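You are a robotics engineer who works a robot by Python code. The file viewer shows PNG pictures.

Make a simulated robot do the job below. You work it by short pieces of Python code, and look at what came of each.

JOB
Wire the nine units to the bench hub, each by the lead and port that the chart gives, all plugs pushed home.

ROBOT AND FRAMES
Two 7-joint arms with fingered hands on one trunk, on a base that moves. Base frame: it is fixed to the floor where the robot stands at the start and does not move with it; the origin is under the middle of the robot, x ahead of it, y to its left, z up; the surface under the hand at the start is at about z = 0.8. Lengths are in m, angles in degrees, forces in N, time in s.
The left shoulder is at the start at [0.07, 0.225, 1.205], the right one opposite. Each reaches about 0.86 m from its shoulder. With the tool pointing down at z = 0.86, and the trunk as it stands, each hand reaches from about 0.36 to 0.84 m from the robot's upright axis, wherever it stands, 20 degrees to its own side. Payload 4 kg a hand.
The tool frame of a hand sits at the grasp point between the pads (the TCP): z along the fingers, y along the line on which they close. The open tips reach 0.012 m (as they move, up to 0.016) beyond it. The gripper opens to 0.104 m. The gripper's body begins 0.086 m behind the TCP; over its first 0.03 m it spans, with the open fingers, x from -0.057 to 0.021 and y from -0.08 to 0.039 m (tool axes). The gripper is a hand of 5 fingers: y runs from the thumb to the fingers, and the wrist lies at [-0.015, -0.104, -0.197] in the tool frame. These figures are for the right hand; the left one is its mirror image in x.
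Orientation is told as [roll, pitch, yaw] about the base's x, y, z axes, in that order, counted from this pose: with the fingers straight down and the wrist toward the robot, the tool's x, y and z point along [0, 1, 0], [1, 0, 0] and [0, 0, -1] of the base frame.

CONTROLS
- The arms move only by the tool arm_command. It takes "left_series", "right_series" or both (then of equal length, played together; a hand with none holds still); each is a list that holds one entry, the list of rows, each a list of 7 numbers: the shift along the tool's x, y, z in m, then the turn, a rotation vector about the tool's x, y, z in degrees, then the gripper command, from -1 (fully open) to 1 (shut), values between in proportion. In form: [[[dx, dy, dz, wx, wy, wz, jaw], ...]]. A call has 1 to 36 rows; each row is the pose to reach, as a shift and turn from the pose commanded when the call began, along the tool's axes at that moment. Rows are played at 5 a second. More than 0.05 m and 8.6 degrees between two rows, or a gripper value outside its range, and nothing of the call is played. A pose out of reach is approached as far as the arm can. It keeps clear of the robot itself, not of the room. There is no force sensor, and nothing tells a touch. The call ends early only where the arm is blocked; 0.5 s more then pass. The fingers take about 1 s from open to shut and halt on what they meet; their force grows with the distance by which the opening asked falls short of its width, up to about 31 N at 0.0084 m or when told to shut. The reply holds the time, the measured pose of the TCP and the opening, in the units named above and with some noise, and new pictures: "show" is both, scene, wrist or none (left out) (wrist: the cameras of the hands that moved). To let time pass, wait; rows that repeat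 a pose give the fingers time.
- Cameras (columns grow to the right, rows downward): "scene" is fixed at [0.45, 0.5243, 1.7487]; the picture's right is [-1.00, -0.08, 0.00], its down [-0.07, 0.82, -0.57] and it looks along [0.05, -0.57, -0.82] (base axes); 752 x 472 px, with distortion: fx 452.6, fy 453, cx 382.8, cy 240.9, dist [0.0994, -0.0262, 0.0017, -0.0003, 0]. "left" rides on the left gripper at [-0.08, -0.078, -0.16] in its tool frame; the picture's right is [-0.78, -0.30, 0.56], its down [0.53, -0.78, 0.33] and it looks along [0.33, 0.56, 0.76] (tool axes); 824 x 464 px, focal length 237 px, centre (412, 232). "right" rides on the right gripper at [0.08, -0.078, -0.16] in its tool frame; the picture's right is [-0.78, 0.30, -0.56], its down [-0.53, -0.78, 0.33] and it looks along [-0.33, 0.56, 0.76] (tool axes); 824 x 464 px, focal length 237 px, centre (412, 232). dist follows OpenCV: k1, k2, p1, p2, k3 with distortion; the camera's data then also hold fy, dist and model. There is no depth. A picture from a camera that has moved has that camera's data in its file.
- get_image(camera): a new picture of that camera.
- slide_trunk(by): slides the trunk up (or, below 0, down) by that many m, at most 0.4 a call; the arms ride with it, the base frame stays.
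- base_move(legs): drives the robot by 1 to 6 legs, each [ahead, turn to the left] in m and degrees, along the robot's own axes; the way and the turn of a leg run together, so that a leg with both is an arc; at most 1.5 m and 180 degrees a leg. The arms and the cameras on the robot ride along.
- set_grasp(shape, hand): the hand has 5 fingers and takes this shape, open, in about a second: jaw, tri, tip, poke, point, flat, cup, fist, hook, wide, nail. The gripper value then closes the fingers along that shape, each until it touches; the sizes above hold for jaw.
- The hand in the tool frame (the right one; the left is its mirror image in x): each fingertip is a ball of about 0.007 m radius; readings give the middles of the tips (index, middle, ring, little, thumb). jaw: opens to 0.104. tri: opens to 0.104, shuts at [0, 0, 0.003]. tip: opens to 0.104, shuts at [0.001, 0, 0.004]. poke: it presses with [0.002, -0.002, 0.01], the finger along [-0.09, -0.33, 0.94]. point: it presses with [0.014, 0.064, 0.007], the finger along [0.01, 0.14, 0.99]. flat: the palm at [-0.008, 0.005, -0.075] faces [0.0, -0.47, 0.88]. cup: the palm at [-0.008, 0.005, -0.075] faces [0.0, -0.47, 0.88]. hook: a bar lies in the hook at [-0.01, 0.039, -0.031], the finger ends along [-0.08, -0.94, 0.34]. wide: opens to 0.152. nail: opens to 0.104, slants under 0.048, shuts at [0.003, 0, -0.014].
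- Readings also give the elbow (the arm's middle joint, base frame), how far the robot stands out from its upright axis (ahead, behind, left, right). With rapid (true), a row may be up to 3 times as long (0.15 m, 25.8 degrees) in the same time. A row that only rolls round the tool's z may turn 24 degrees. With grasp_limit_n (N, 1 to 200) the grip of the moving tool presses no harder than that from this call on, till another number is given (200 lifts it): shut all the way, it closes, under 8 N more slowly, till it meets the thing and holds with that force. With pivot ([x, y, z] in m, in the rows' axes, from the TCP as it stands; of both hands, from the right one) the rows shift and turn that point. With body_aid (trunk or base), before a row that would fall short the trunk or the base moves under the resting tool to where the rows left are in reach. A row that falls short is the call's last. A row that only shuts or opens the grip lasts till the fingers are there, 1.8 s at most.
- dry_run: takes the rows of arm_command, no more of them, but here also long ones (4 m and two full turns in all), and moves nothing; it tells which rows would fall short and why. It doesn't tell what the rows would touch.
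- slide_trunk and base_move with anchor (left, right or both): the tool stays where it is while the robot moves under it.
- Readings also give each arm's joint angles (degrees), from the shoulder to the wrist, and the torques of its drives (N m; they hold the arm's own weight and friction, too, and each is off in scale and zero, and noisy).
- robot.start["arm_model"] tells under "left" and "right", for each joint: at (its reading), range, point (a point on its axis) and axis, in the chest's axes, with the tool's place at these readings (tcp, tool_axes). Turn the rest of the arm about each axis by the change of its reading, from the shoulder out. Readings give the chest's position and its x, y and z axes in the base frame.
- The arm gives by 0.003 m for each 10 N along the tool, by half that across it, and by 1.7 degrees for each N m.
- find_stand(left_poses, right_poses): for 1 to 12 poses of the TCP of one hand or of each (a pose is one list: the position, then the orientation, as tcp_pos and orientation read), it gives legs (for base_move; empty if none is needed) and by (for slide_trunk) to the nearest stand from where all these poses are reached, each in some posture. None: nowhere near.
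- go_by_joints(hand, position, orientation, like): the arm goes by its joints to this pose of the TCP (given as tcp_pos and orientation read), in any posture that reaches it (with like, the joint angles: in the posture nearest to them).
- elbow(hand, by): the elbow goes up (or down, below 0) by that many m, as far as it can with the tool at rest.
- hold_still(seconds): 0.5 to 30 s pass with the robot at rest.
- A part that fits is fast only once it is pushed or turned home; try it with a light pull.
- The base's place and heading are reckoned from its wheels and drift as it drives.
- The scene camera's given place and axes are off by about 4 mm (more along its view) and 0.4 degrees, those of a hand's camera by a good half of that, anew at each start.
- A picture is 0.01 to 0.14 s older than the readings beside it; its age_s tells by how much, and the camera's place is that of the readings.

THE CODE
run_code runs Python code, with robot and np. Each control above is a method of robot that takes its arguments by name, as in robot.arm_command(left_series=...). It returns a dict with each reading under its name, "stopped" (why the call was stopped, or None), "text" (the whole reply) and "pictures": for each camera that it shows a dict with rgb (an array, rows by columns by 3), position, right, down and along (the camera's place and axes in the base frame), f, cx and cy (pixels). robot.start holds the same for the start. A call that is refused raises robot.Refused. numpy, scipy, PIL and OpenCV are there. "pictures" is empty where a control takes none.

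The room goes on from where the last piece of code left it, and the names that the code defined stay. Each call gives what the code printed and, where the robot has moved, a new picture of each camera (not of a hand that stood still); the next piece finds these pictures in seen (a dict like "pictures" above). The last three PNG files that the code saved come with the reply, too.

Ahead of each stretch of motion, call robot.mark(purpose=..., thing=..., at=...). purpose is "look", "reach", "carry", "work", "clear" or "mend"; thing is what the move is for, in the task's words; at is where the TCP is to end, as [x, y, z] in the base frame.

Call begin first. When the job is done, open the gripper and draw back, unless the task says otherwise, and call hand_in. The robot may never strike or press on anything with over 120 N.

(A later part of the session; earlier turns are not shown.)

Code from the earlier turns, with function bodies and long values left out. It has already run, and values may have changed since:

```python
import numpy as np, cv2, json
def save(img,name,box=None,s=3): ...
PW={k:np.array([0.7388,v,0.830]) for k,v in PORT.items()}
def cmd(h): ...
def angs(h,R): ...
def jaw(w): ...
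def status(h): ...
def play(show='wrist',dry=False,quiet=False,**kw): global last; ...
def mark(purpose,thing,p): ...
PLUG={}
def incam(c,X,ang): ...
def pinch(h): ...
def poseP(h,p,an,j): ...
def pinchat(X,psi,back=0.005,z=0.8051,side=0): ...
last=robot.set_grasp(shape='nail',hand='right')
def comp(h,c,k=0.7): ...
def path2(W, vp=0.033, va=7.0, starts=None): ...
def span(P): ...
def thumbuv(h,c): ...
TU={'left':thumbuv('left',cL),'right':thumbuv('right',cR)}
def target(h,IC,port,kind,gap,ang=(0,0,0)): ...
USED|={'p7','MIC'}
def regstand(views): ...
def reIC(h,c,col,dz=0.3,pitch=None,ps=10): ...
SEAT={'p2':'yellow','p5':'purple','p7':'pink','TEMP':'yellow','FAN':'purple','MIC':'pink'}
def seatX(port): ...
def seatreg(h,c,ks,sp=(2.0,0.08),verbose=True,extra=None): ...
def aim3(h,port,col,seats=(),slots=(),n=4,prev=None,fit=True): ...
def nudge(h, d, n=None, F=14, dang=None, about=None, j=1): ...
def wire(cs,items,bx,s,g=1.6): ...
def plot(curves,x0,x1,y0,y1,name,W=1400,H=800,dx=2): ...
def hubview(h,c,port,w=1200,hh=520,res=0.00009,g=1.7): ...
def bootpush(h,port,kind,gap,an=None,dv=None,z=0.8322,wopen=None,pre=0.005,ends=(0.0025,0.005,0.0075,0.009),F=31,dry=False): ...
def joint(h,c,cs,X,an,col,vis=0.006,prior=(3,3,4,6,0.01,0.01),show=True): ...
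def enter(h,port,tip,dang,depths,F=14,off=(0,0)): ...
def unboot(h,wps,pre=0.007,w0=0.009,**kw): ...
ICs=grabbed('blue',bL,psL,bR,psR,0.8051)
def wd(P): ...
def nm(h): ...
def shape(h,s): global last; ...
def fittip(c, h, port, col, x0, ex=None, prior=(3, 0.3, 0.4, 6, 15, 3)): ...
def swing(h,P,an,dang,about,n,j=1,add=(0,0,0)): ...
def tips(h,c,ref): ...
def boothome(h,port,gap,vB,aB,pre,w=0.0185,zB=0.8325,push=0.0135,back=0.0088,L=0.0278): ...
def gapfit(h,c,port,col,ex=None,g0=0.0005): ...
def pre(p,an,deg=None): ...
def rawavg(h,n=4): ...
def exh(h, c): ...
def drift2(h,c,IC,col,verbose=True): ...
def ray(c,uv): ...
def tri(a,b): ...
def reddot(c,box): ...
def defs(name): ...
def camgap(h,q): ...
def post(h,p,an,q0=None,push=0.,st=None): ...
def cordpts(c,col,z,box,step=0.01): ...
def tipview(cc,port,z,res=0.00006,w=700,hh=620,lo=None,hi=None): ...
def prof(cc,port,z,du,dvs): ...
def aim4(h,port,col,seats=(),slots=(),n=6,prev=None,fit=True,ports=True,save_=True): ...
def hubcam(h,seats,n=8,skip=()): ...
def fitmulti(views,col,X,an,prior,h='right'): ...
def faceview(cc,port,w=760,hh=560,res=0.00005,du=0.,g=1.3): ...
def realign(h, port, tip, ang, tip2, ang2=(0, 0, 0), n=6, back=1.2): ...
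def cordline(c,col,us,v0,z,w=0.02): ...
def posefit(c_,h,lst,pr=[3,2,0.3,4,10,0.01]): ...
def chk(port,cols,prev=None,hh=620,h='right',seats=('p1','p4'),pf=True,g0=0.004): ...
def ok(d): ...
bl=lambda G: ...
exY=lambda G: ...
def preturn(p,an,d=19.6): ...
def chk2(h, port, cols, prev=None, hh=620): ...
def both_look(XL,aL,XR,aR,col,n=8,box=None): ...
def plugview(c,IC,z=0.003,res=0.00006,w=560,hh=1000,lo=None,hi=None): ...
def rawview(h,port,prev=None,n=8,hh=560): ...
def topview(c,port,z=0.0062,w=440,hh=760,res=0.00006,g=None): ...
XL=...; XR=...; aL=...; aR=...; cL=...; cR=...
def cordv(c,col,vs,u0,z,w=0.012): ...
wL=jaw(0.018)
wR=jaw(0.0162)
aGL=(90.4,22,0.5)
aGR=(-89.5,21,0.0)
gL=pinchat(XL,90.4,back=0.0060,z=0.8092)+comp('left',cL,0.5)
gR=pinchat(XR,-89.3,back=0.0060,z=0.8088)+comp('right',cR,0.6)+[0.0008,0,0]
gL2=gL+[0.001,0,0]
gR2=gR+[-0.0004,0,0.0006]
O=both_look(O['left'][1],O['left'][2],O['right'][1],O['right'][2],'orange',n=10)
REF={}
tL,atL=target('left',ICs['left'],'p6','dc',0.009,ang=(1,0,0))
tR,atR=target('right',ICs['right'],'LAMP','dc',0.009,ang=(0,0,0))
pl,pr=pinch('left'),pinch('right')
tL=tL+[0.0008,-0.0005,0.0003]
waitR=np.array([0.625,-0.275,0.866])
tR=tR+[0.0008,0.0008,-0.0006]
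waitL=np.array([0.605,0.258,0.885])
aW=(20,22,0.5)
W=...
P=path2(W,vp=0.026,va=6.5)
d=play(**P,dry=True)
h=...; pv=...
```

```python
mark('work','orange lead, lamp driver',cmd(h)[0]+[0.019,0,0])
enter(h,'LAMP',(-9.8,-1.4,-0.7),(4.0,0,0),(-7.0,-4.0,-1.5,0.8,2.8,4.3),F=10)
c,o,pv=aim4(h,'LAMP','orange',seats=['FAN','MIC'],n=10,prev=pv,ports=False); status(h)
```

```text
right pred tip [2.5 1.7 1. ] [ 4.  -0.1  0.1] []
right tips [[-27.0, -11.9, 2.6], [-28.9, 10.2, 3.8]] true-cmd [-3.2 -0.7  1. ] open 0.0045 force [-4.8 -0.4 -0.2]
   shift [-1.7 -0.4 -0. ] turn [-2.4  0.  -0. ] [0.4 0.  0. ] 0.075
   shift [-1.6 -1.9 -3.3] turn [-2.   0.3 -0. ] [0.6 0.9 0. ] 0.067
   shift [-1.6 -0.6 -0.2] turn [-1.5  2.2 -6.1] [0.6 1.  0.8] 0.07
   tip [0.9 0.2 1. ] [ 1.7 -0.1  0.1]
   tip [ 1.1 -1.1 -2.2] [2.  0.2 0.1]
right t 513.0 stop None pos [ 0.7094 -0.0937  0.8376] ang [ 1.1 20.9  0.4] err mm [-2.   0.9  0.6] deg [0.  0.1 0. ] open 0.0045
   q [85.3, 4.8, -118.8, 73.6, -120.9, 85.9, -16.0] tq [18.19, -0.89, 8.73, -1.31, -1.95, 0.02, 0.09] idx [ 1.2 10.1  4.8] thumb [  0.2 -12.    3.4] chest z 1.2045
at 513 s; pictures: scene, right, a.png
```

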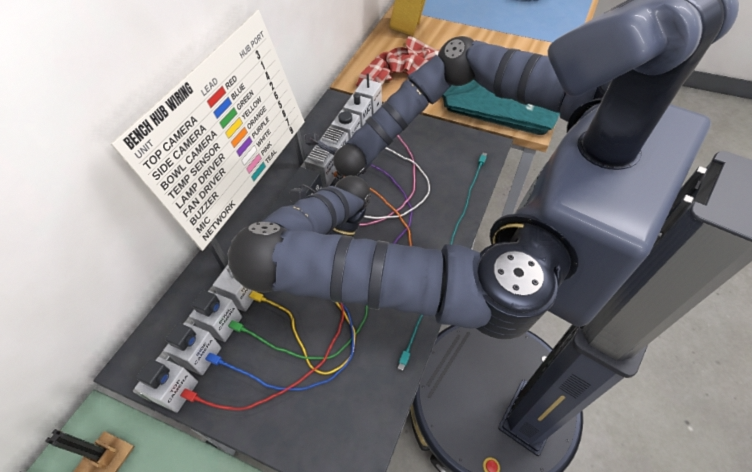

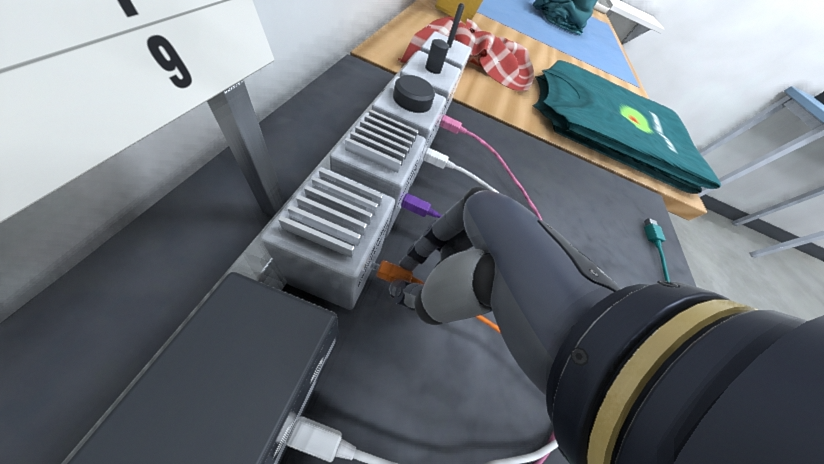

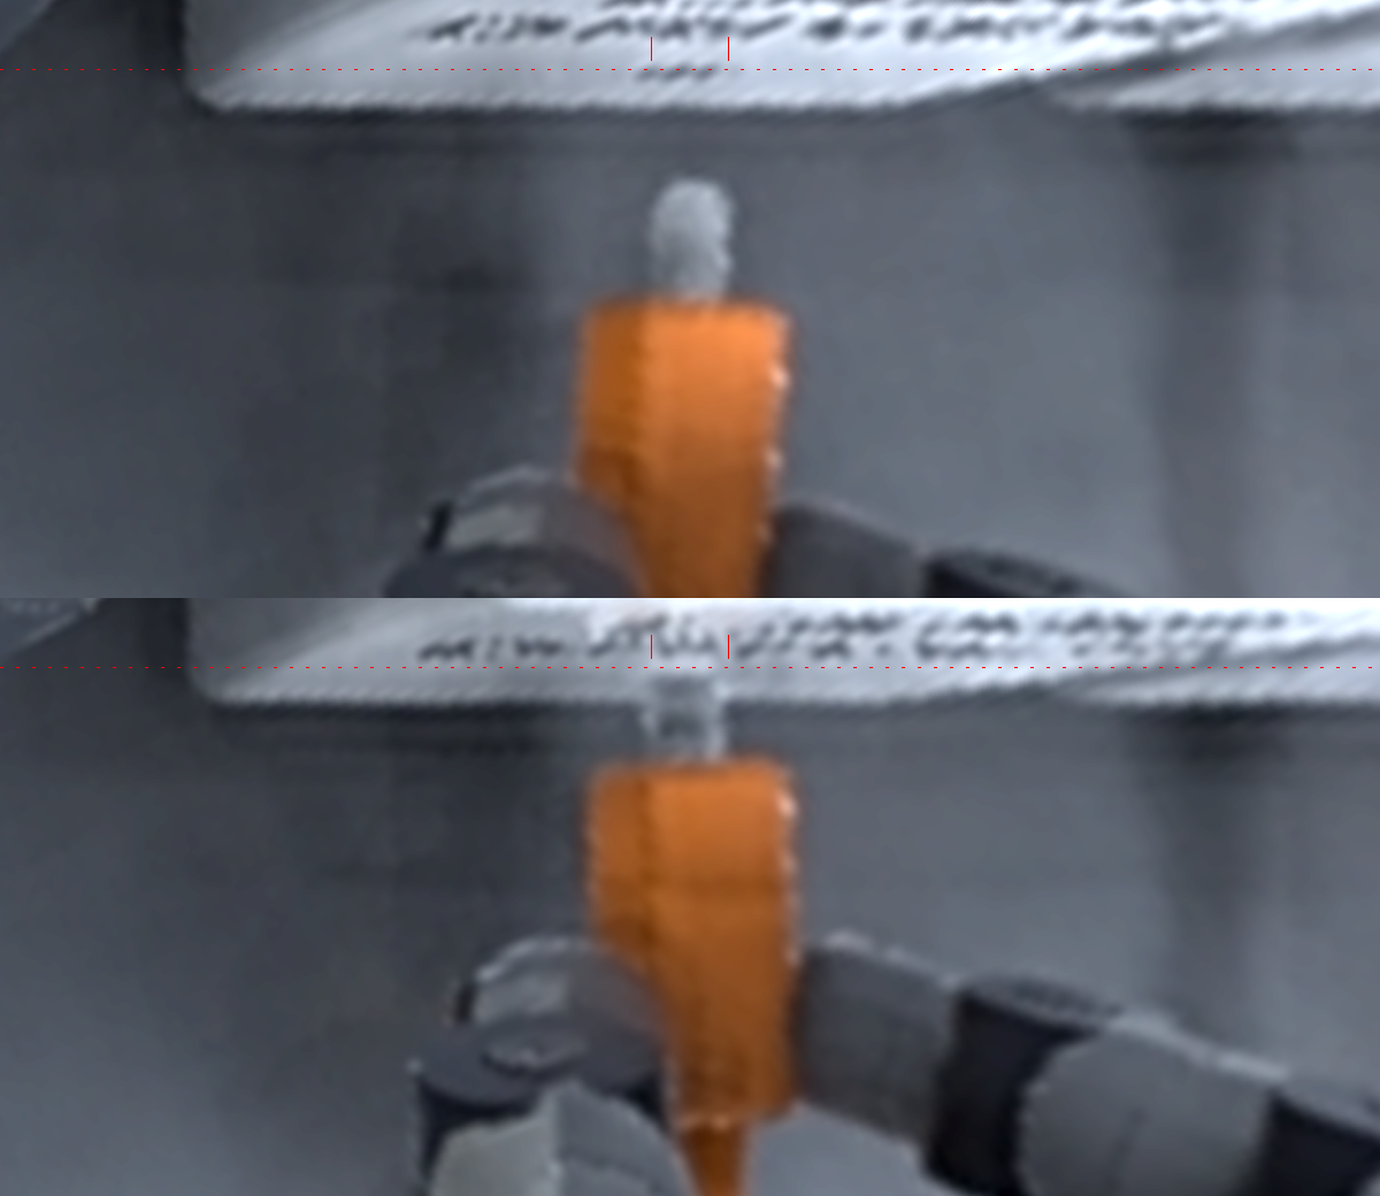

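```python
nudge(h,(4.5,0.9,-0.2),n=3,F=11,dang=(-1.5,0,0),about=pinch(h))
c,o,pv=aim4(h,'LAMP','orange',seats=['FAN','MIC'],n=10,prev=pv,ports=False); status(h)
```

```text
right pred tip [ 4.6  0.9 -0.3] [ 2.8 -0.3 -0.1] []
right tips [[-25.7, -11.7, 2.2], [-27.4, 9.3, 2.8]] true-cmd [-5.7 -1.7 -0.1] open 0.006 force [-7.8 -0.7 -0.2]
   shift [-2.6 -0.4 -0. ] turn [-1.9  0.  -0. ] [0.3 0.  0. ] 0.065
   shift [-2.7 -2.1 -3.6] turn [-1.1  0.6 -0. ] [0.5 0.9 0. ] 0.054
   shift [-2.6 -0.6 -0.2] turn [-1.8  0.7 -5.4] [0.5 0.8 0.8] 0.057
   tip [ 2.  -0.4 -0.3] [ 0.9 -0.3 -0.1]
   tip [ 2.  -1.7 -3.7] [ 1.7  0.3 -0.1]
right t 514.1 stop None pos [ 0.7117 -0.0945  0.837 ] ang [-0.3 20.8  0.3] err mm [-4.2 -0.8  0.2] deg [-0.1  0.2  0.1] open 0.006
   q [84.9, 3.9, -118.5, 71.6, -120.1, 86.4, -16.3] tq [18.89, -1.22, 9.13, -1.97, -2.63, -0.3, 0.11] idx [1.1 9.8 3.9] thumb [ -0.4 -11.2   2.8] chest z 1.2045
at 514 s; pictures: scene, a.png
```

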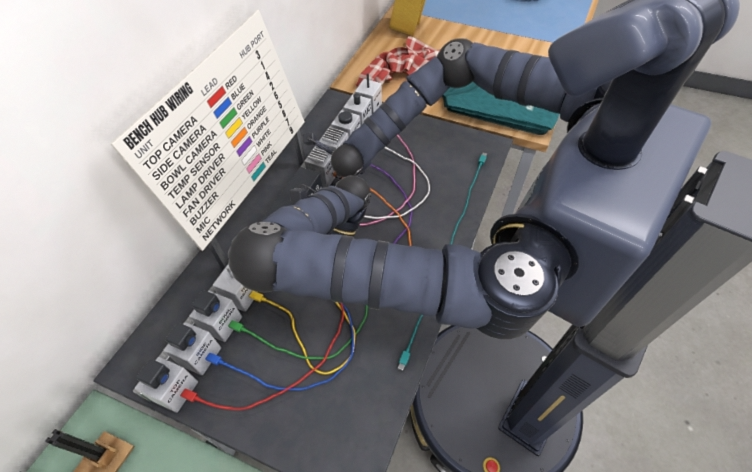

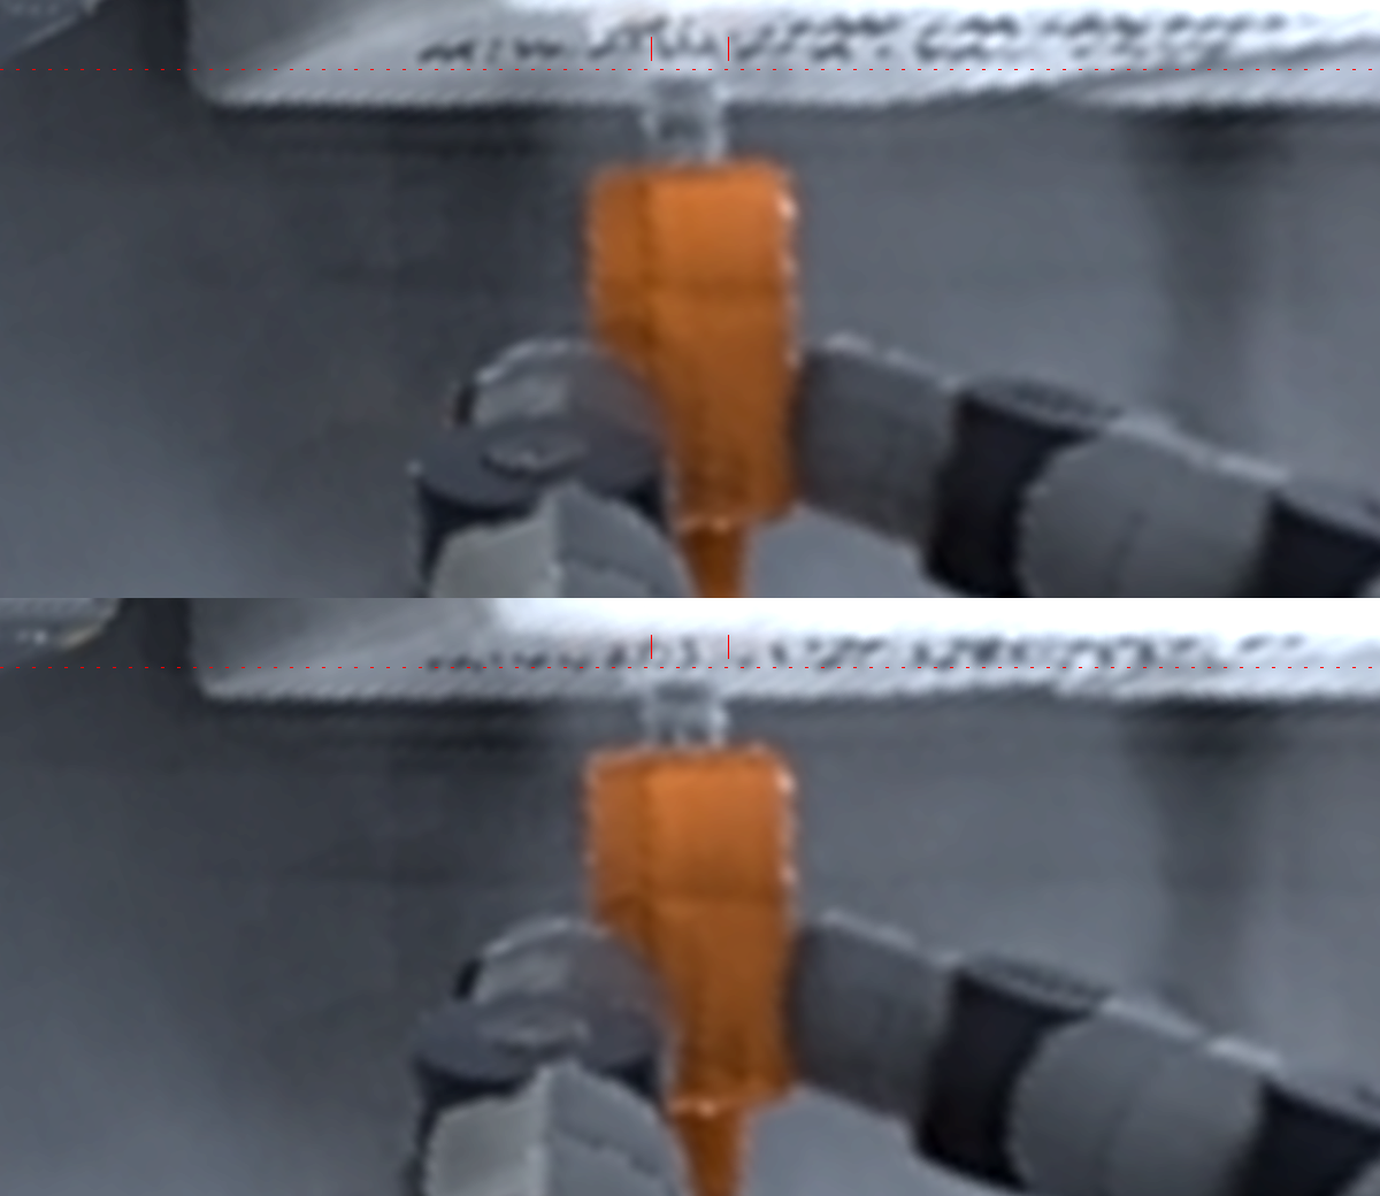

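```python
nudge(h,(4.0,1.2,0.7),n=3,F=16,dang=(-1.5,0,0),about=pinch(h))
c,o,pv=aim4(h,'LAMP','orange',seats=['FAN','MIC'],n=10,prev=pv,ports=False); status(h)
```

```text
right pred tip [7.  1.4 1.1] [ 0.7 -0.4 -0.1] []
right tips [[-23.7, -10.1, 3.7], [-24.5, 10.4, 4.6]] true-cmd [-7.4 -1.3  0.7] open 0.0056 force [-12.1  -0.7  -0.8]
   shift [-3.2 -0.7 -0. ] turn [-1.4 -0.  -0. ] [0.3 0.  0. ] 0.066
   shift [-3.3 -1.9 -2.7] turn [-0.8  0.4 -0. ] [0.5 0.9 0. ] 0.058
   shift [-3.2 -0.8 -0.2] turn [-0.5  2.5 -5. ] [0.5 0.9 0.8] 0.059
   tip [3.8 0.1 1.1] [-0.7 -0.4 -0.1]
   tip [ 3.8 -0.8 -1.4] [-0.1 -0.  -0.1]
right t 514.9 stop None pos [ 0.7136 -0.0937  0.8393] ang [-2.1 20.6  0.3] err mm [-6.3 -1.3  1.8] deg [-0.   0.4 -0.2] open 0.0056
   q [84.5, 3.0, -117.9, 69.5, -119.1, 87.3, -16.2] tq [20.65, -0.95, 9.7, -2.89, -3.52, -0.74, 0.23] idx [1.1 9.8 3.9] thumb [ -0.2 -10.7   2.6] chest z 1.2038
at 515 s; pictures: scene, a.png
```

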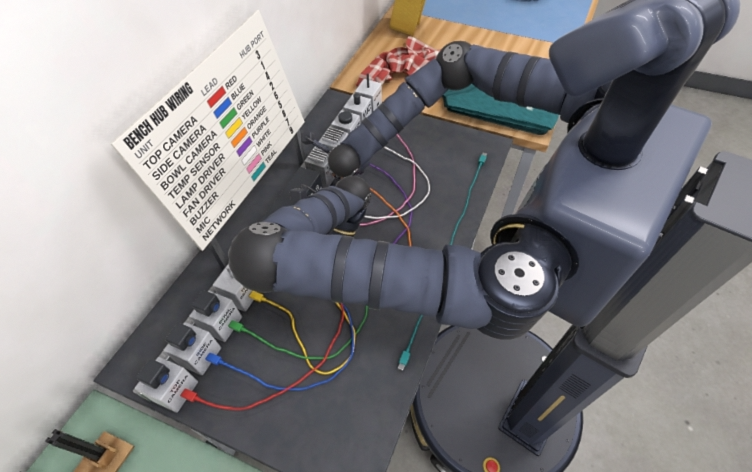

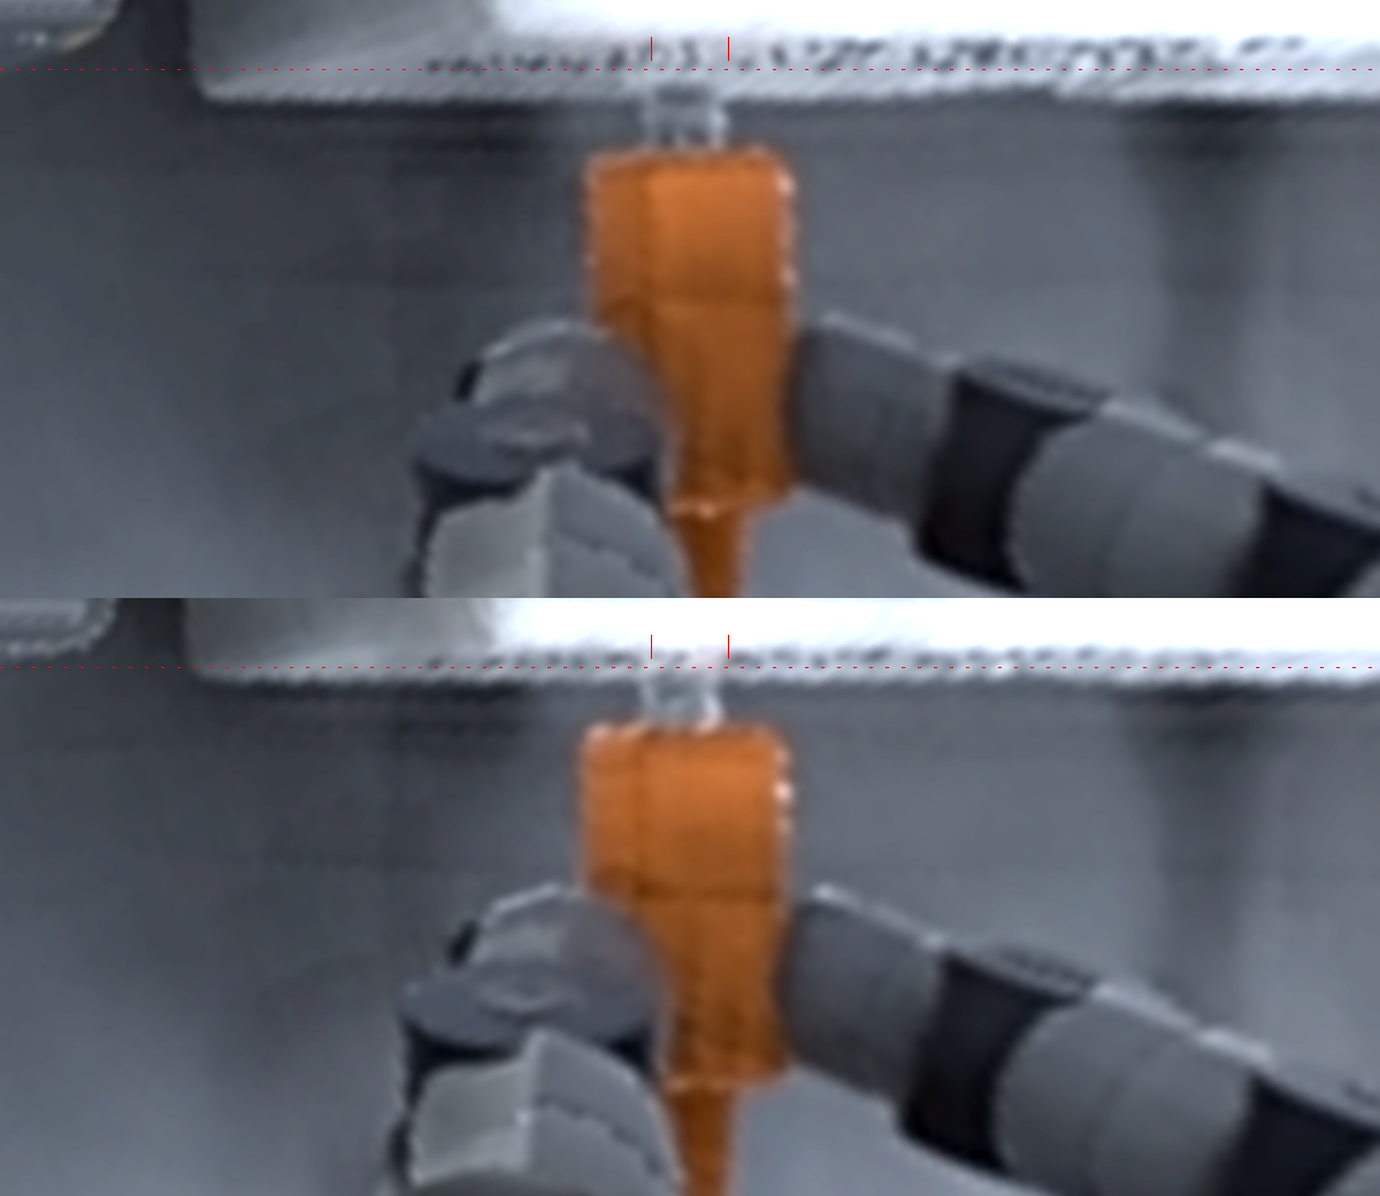

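```python
nudge(h,(6.0,0.2,-0.5),n=4,F=21,dang=(-0.8,0,0),about=pinch(h))
c=hubcam(h,['FAN','MIC'],skip=('LAMP',)); tips(h,c,PW['LAMP']); pv2=hubview(h,c,'LAMP'); save(np.vstack([pv,pv2]),'a.png',s=1.1); status(h)
save(np.hstack([topview(c,k) for k in('p8','LAMP','FAN')]),'b.png',s=0.9)
```

```text
right tips [[-19.0, -9.7, 2.9], [-19.8, 9.8, 5.0]] true-cmd [-8.6 -1.1  0.4] open 0.0051 force [-14.5  -1.   -0.6]
right t 515.7 stop None pos [ 0.7178 -0.092   0.8376] ang [-2.7 20.7  0.4] err mm [-8.1  0.1  0.6] deg [0.1 0.3 0. ] open 0.0051
   q [84.1, 2.1, -117.8, 67.4, -118.9, 87.0, -16.8] tq [20.89, -1.41, 10.01, -3.38, -4.05, -1.04, 0.24] idx [1.1 9.8 3.9] thumb [ 0.2 -9.7  1.4] chest z 1.2044
at 516 s; pictures: scene, right, a.png, b.png
```

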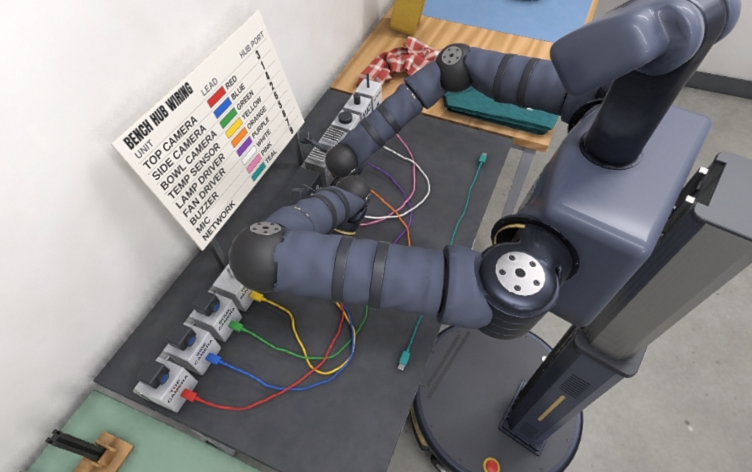

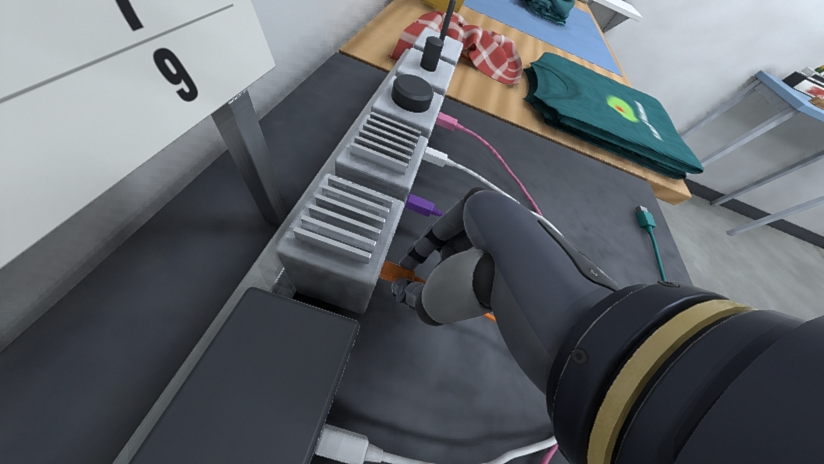

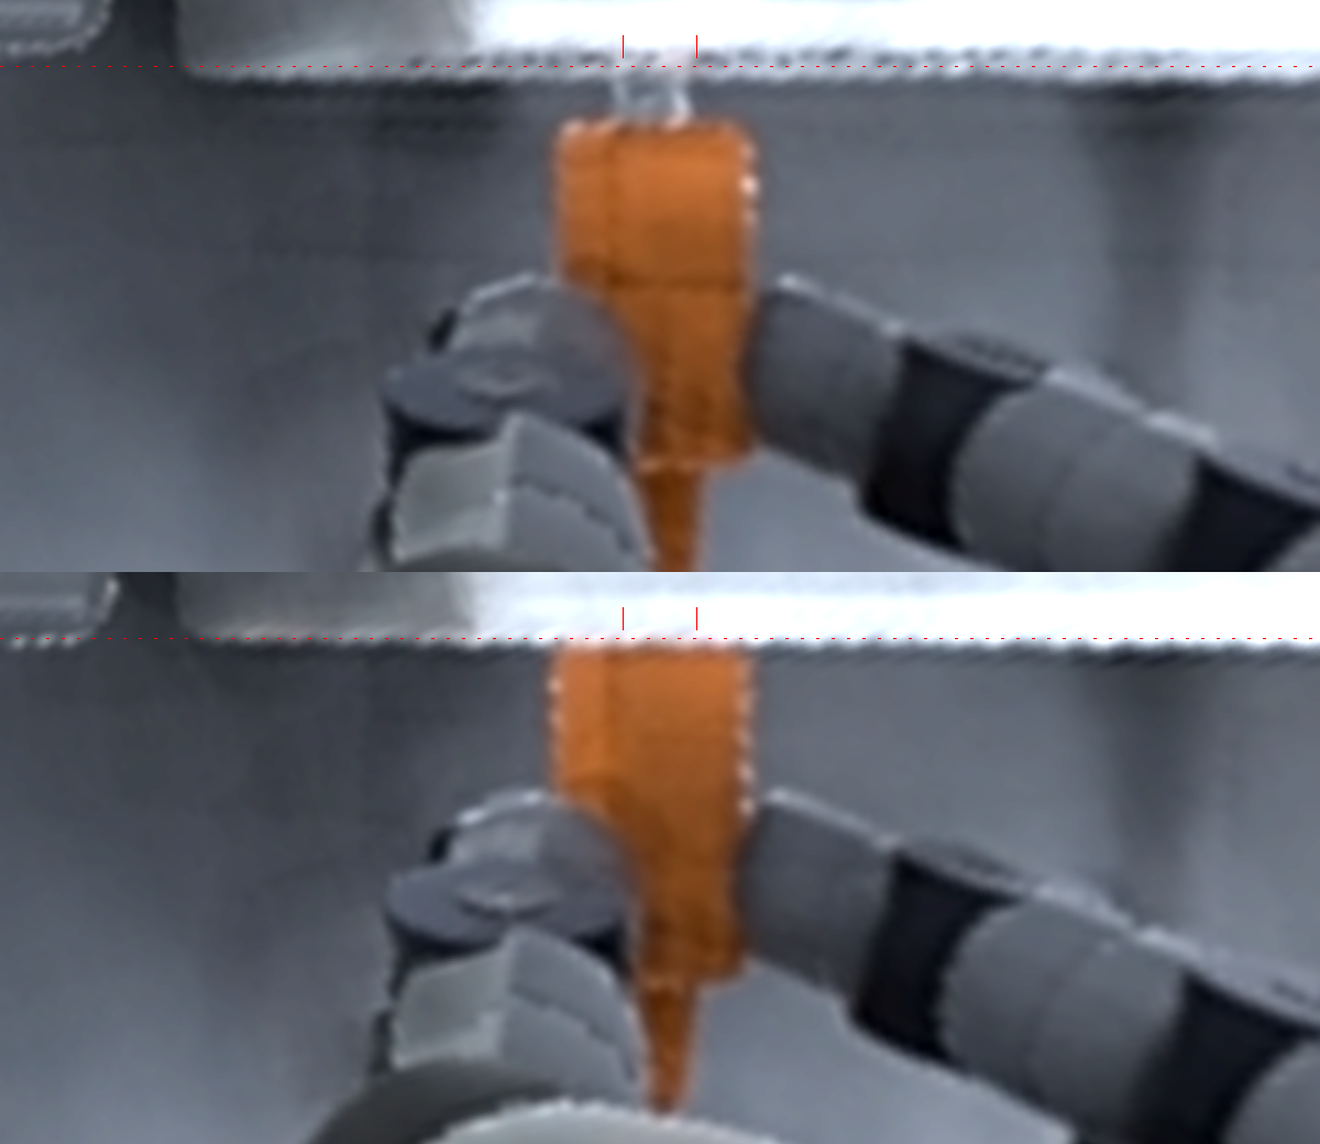

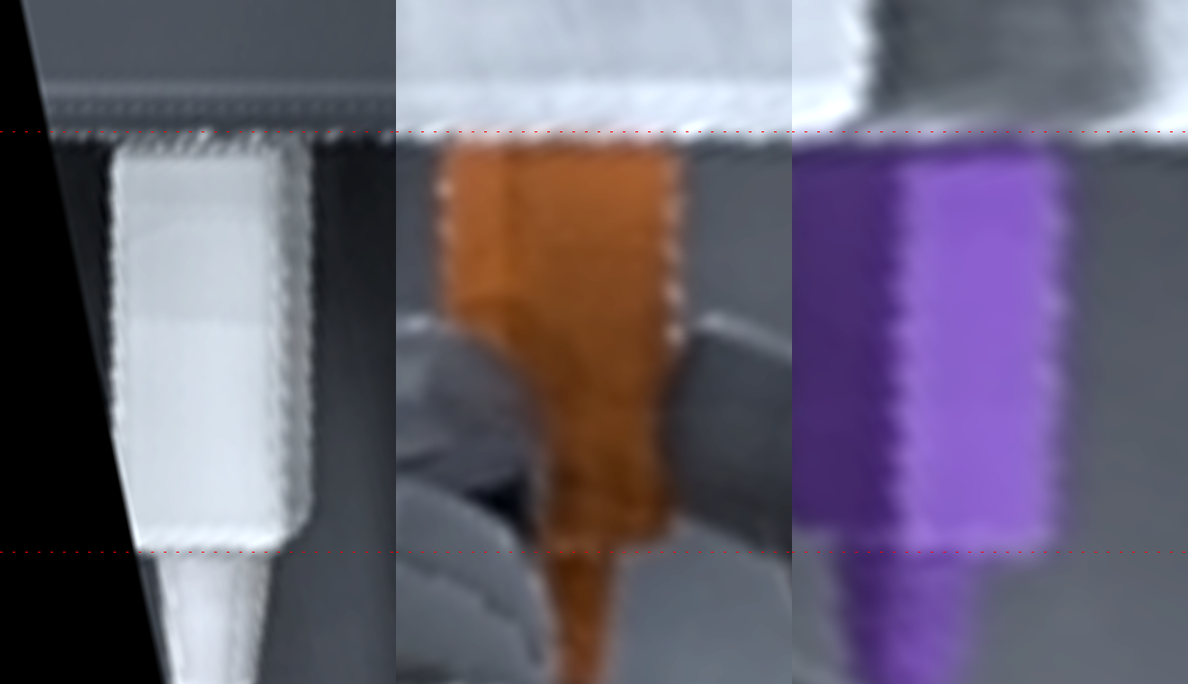

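```python
USED.add('LAMP'); SEAT['LAMP']='orange'
p0=pinch('right'); a0=np.array(angs('right',cmd('right')[1])); w=jaw(0.018); w2=jaw(0.026)
A=[poseP('right',p0+np.array(d_)*1e-3,a0,j_) for d_,j_ in(((-4.5,-0.3,0),1),((-8.8,-0.6,0.2),1),((-8.8,-0.6,0.2),w))]
cL=rawavg('left',8); TU['left']=thumbuv('left',cL); oL=drift2('left',cL,ICs['left'],'orange'); ICn=incam(cL,*oL[0])
tL,atL=target('left',ICn,'p6','dc',0.009,ang=(1,0,0)); tL=tL+[0.0008,-0.0005,0.0003]; print(np.round(tL,4),np.round(atL,1))
pl=pinch('left'); al=np.array(angs('left',cmd('left')[1]))
W={'right':[(p0+[-0.014,0,0.018],a0,w),(p0+[-0.055,-0.035,0.05],(-10,22,0),w),((0.53,-0.24,0.895),(-45,24,0),w2),((0.41,-0.305,0.868),(-82,26,0.3),w2),((0.377,-0.311,0.840),(-88,26,0.3),w2)],
   'left':[(pl,al,1),(pl+[0.002,-0.01,0],al+[-1,0,0],1),((0.635,0.15,0.872),(al+np.array(atL))/2,1),(tL+[-0.024,0.002,0.010],atL,1),(tL,atL,1)]}
P=path2(W,starts={'right':A[-1],'left':(*cmd('left'),1)},vp=0.03); print(len(P['left']),wd(P))
mark('clear','orange lead',p0+[-0.055,-0.035,0.05]); play(right=A,grasp_limit_n=21,quiet=True,show='none')
c=hubcam('right',['FAN','MIC'],skip=('LAMP',)); save(np.hstack([topview(c,k) for k in('p8','LAMP','FAN')]),'s.png',s=0.7)
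d=play(**P,dry=True)
if ok(d) and wd(P).min()>0.115:
    mark('carry','orange lead, hub port 6',tL); play(**P,grasp_limit_n=11); TQ0=last; h='left'
    c,o,pv=aim4(h,'p6','orange',seats=['p5','p7','p4'],n=12); print(c['position'])
    save(np.hstack([plugview(REF['left'],ICs[h]),plugview(c,ICs[h])]),'b.png',s=0.8)
```

```text
shift [-0.  -0.6 -0. ] turn [ 4.1 -0.   0. ] [0.3 0.  0. ] 0.063
   shift [-0.   2.7 -7.2] turn [3.5 0.1 0. ] [0.6 1.1 0. ] 0.043
   shift [ 0.  -0.3 -0.4] turn [3.6 1.4 8.9] [0.6 1.1 0.9] 0.048
[0.7023 0.0802 0.8345] [ 0.2 21.9  0.7]
18 [0.142 0.135 0.135 0.136 0.135 0.132 0.13  0.129 0.129 0.133 0.138 0.144
 0.152 0.163 0.178 0.198 0.215 0.224]
18 rows: every row is in reach
left fingertips at the last pose, as now bent (base frame): [[0.694, -0.136, 0.834], [0.661, -0.14, 0.887], [0.643, -0.136, 0.887], [0.63, -0.133, 0.888], [0.686, -0.157, 0.834]]
right fingertips at the last pose, as now bent (base frame): [[0.245, -0.409, 0.838], [0.272, -0.384, 0.883], [0.28, -0.366, 0.885], [0.285, -0.355, 0.885], [0.276, -0.417, 0.84]]
left t 521.6 stop None pos [0.6977 0.0799 0.8365] ang [ 0.1 21.8  0.6] err mm [-1.4 -0.2 -0.5] deg [-0.1  0.1 -0.1] open 0.0087
   q [86.8, 1.9, -121.5, 72.9, -105.8, 95.7, 4.3] tq [19.57, 1.58, 7.56, 0.15, -0.5, 0.99, 0.08] idx [-0.9 10.6  3.9] thumb [  0.  -12.2   2. ] chest z 1.2004
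right t 521.6 stop None pos [ 0.3759 -0.307   0.8427] ang [-88.1  26.1   0.5] err mm [-0.9  0.7  0.4] deg [-0.1 -0.2 -0.1] open 0.0268
   q [87.7, 48.9, -123.3, 112.4, -89.6, 99.3, 60.6] tq [12.09, -0.46, 7.18, 1.7, 0.58, 0.62, -0.09] idx [-0.1 20.8  4.1] thumb [ -0.8 -20.7   2.7] chest z 1.2004
left pred tip [-9.6 -1.9 -0.1] [-3.2 -0.2 -0.2] ['p6', 'p9']
left tips [[-38.2, 11.1, 2.3], [-39.7, -11.7, 3.5]] true-cmd [-1.4 -0.8 -0.3] open 0.0087 force [0. 0. 0.]
   shift [-0.  -0.3 -0. ] turn [1. 0. 0.] [0.3 0.  0. ] 0.066
   shift [-0.1  1.7 -4.3] turn [-1.2  3.9  0. ] [0.6 1.  0. ] 0.056
   shift [-0.1  0.4 -1.3] turn [-0.5  3.5  4.5] [0.5 0.9 0.9] 0.059
   tip [-9.7 -1.8 -0.1] [-2.2 -0.2 -0.2]
   tip [-9.7 -0.7 -2.8] [-4.4  3.7 -0.2]
[ 0.71269352 -0.00230041  1.01517124]
at 522 s; pictures: scene, right, left, s.png, a.png, b.png
```

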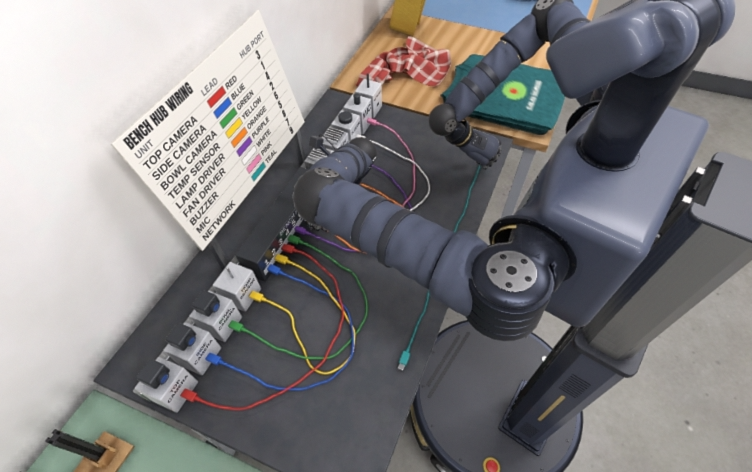

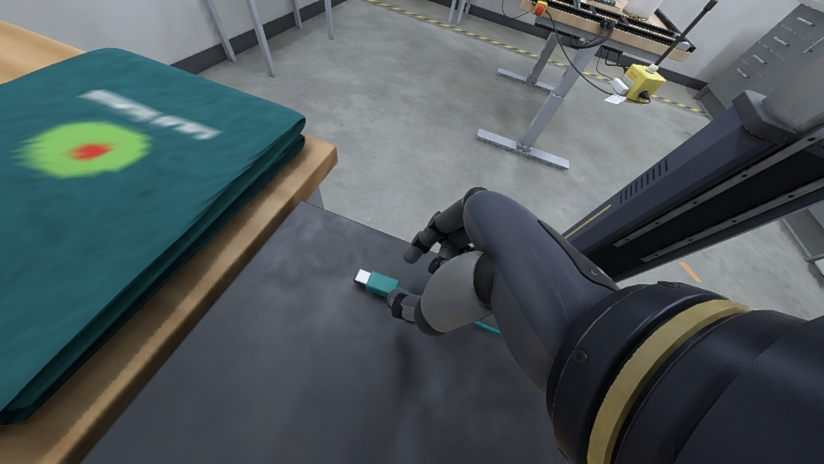

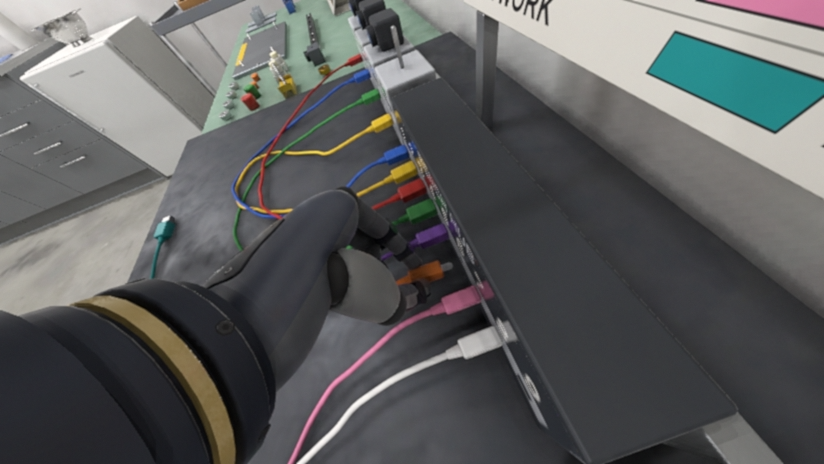

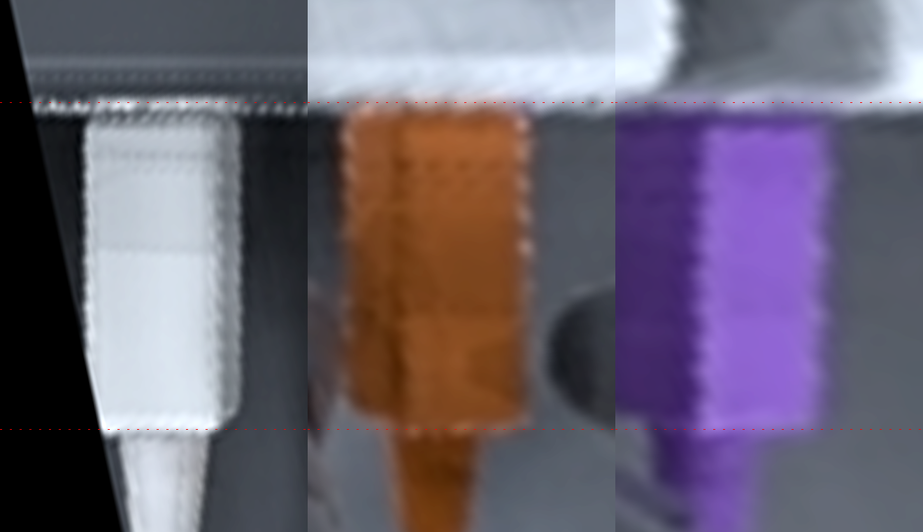

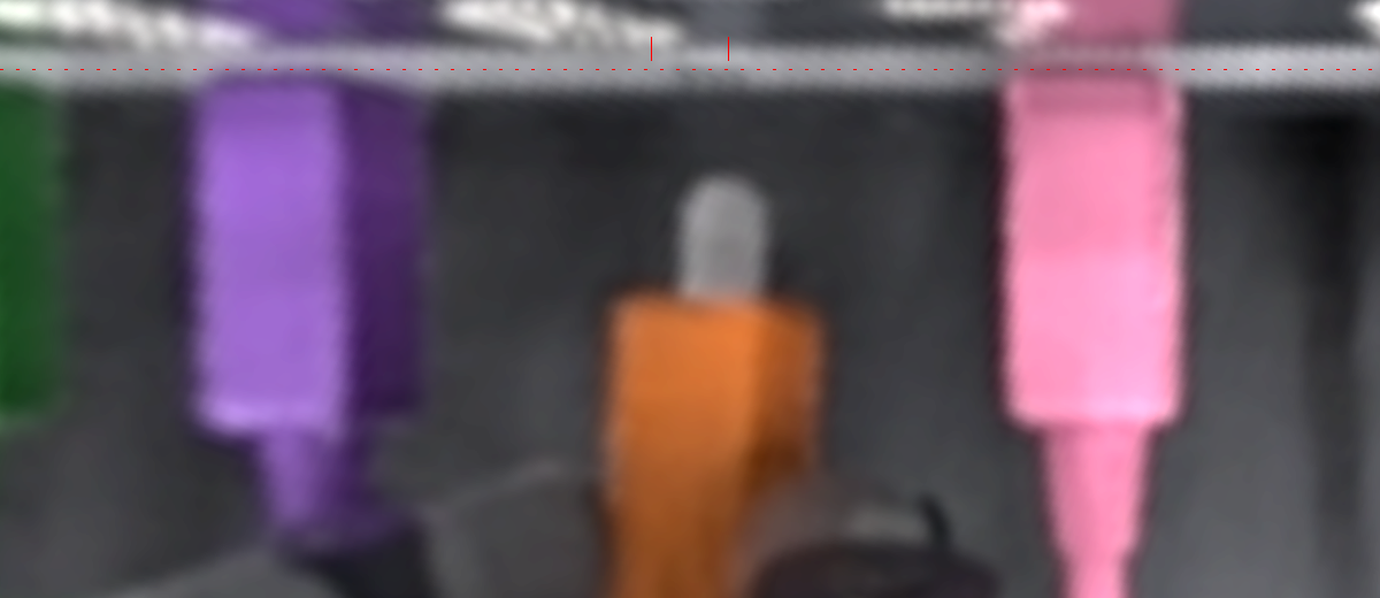

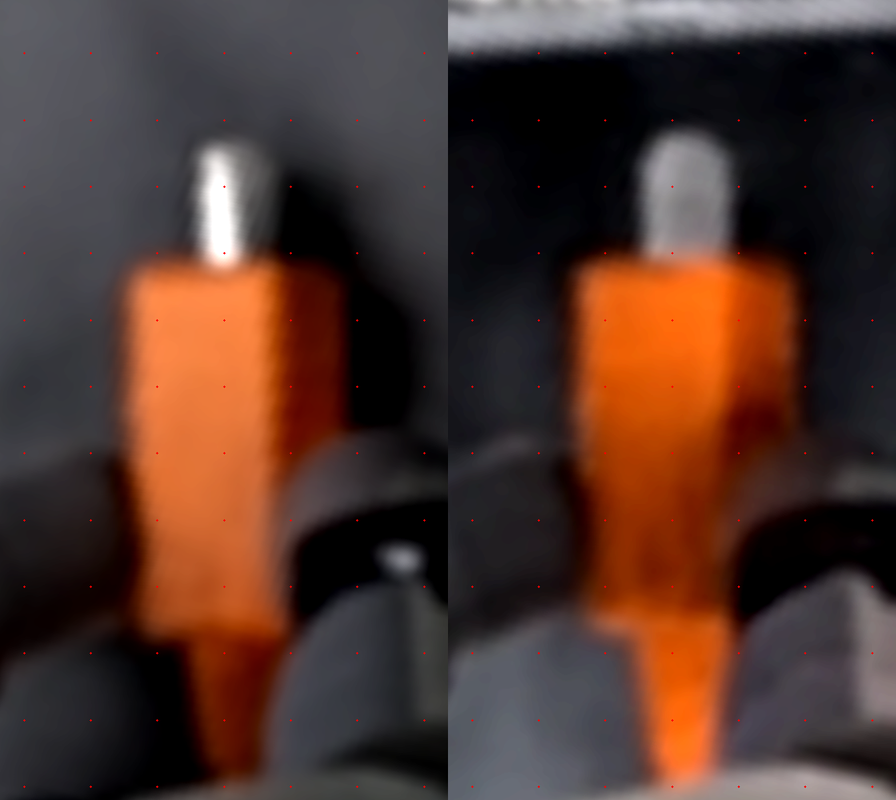

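```python
mark('work','orange lead, hub port 6',cmd(h)[0]+[0.019,0,0])
enter(h,'p6',(-9.7,-1.5,0.1),(3.0,0,0),(-7.0,-4.0,-1.5,0.8,2.8,4.3),F=10)
c,o,pv=aim4(h,'p6','orange',seats=['p5','p4','p3'],n=10,prev=pv,ports=False); status(h)
```

```text
left pred tip [ 2.7 -0.7 -0.4] [-0.2 -0.2 -0.1] []
left tips [[-26.6, 9.9, 1.7], [-26.3, -11.3, 3.1]] true-cmd [-3.1 -1.1 -0.4] open 0.0099 force [-4.3 -0.6  2.2]
   shift [-1.3 -0.3 -0. ] turn [2.1 0.  0. ] [0.3 0.  0. ] 0.061
   shift [-1.3  1.7 -3.9] turn [0.2 2.7 0. ] [0.6 1.1 0. ] 0.048
   shift [-1.2  0.8 -2. ] turn [0.3 3.3 4.3] [0.5 1.  1. ] 0.05
   tip [ 1.4 -0.1 -0.4] [ 1.9 -0.2 -0.1]
   tip [ 1.4  1.1 -3.2] [-0.   2.5 -0.1]
left t 523.3 stop None pos [0.711  0.0798 0.8365] ang [ 3.1 21.7  0.6] err mm [-2.  -0.3 -0.4] deg [-0.1  0.2 -0.1] open 0.0099
   q [85.8, 0.6, -121.0, 67.1, -104.6, 96.0, 2.6] tq [20.62, 2.01, 6.11, -1.16, -1.12, 0.71, 0.13] idx [-0.6  9.6  4.2] thumb [ -0.4 -11.5   2.4] chest z 1.2006
at 523 s; pictures: scene, left, a.png
```

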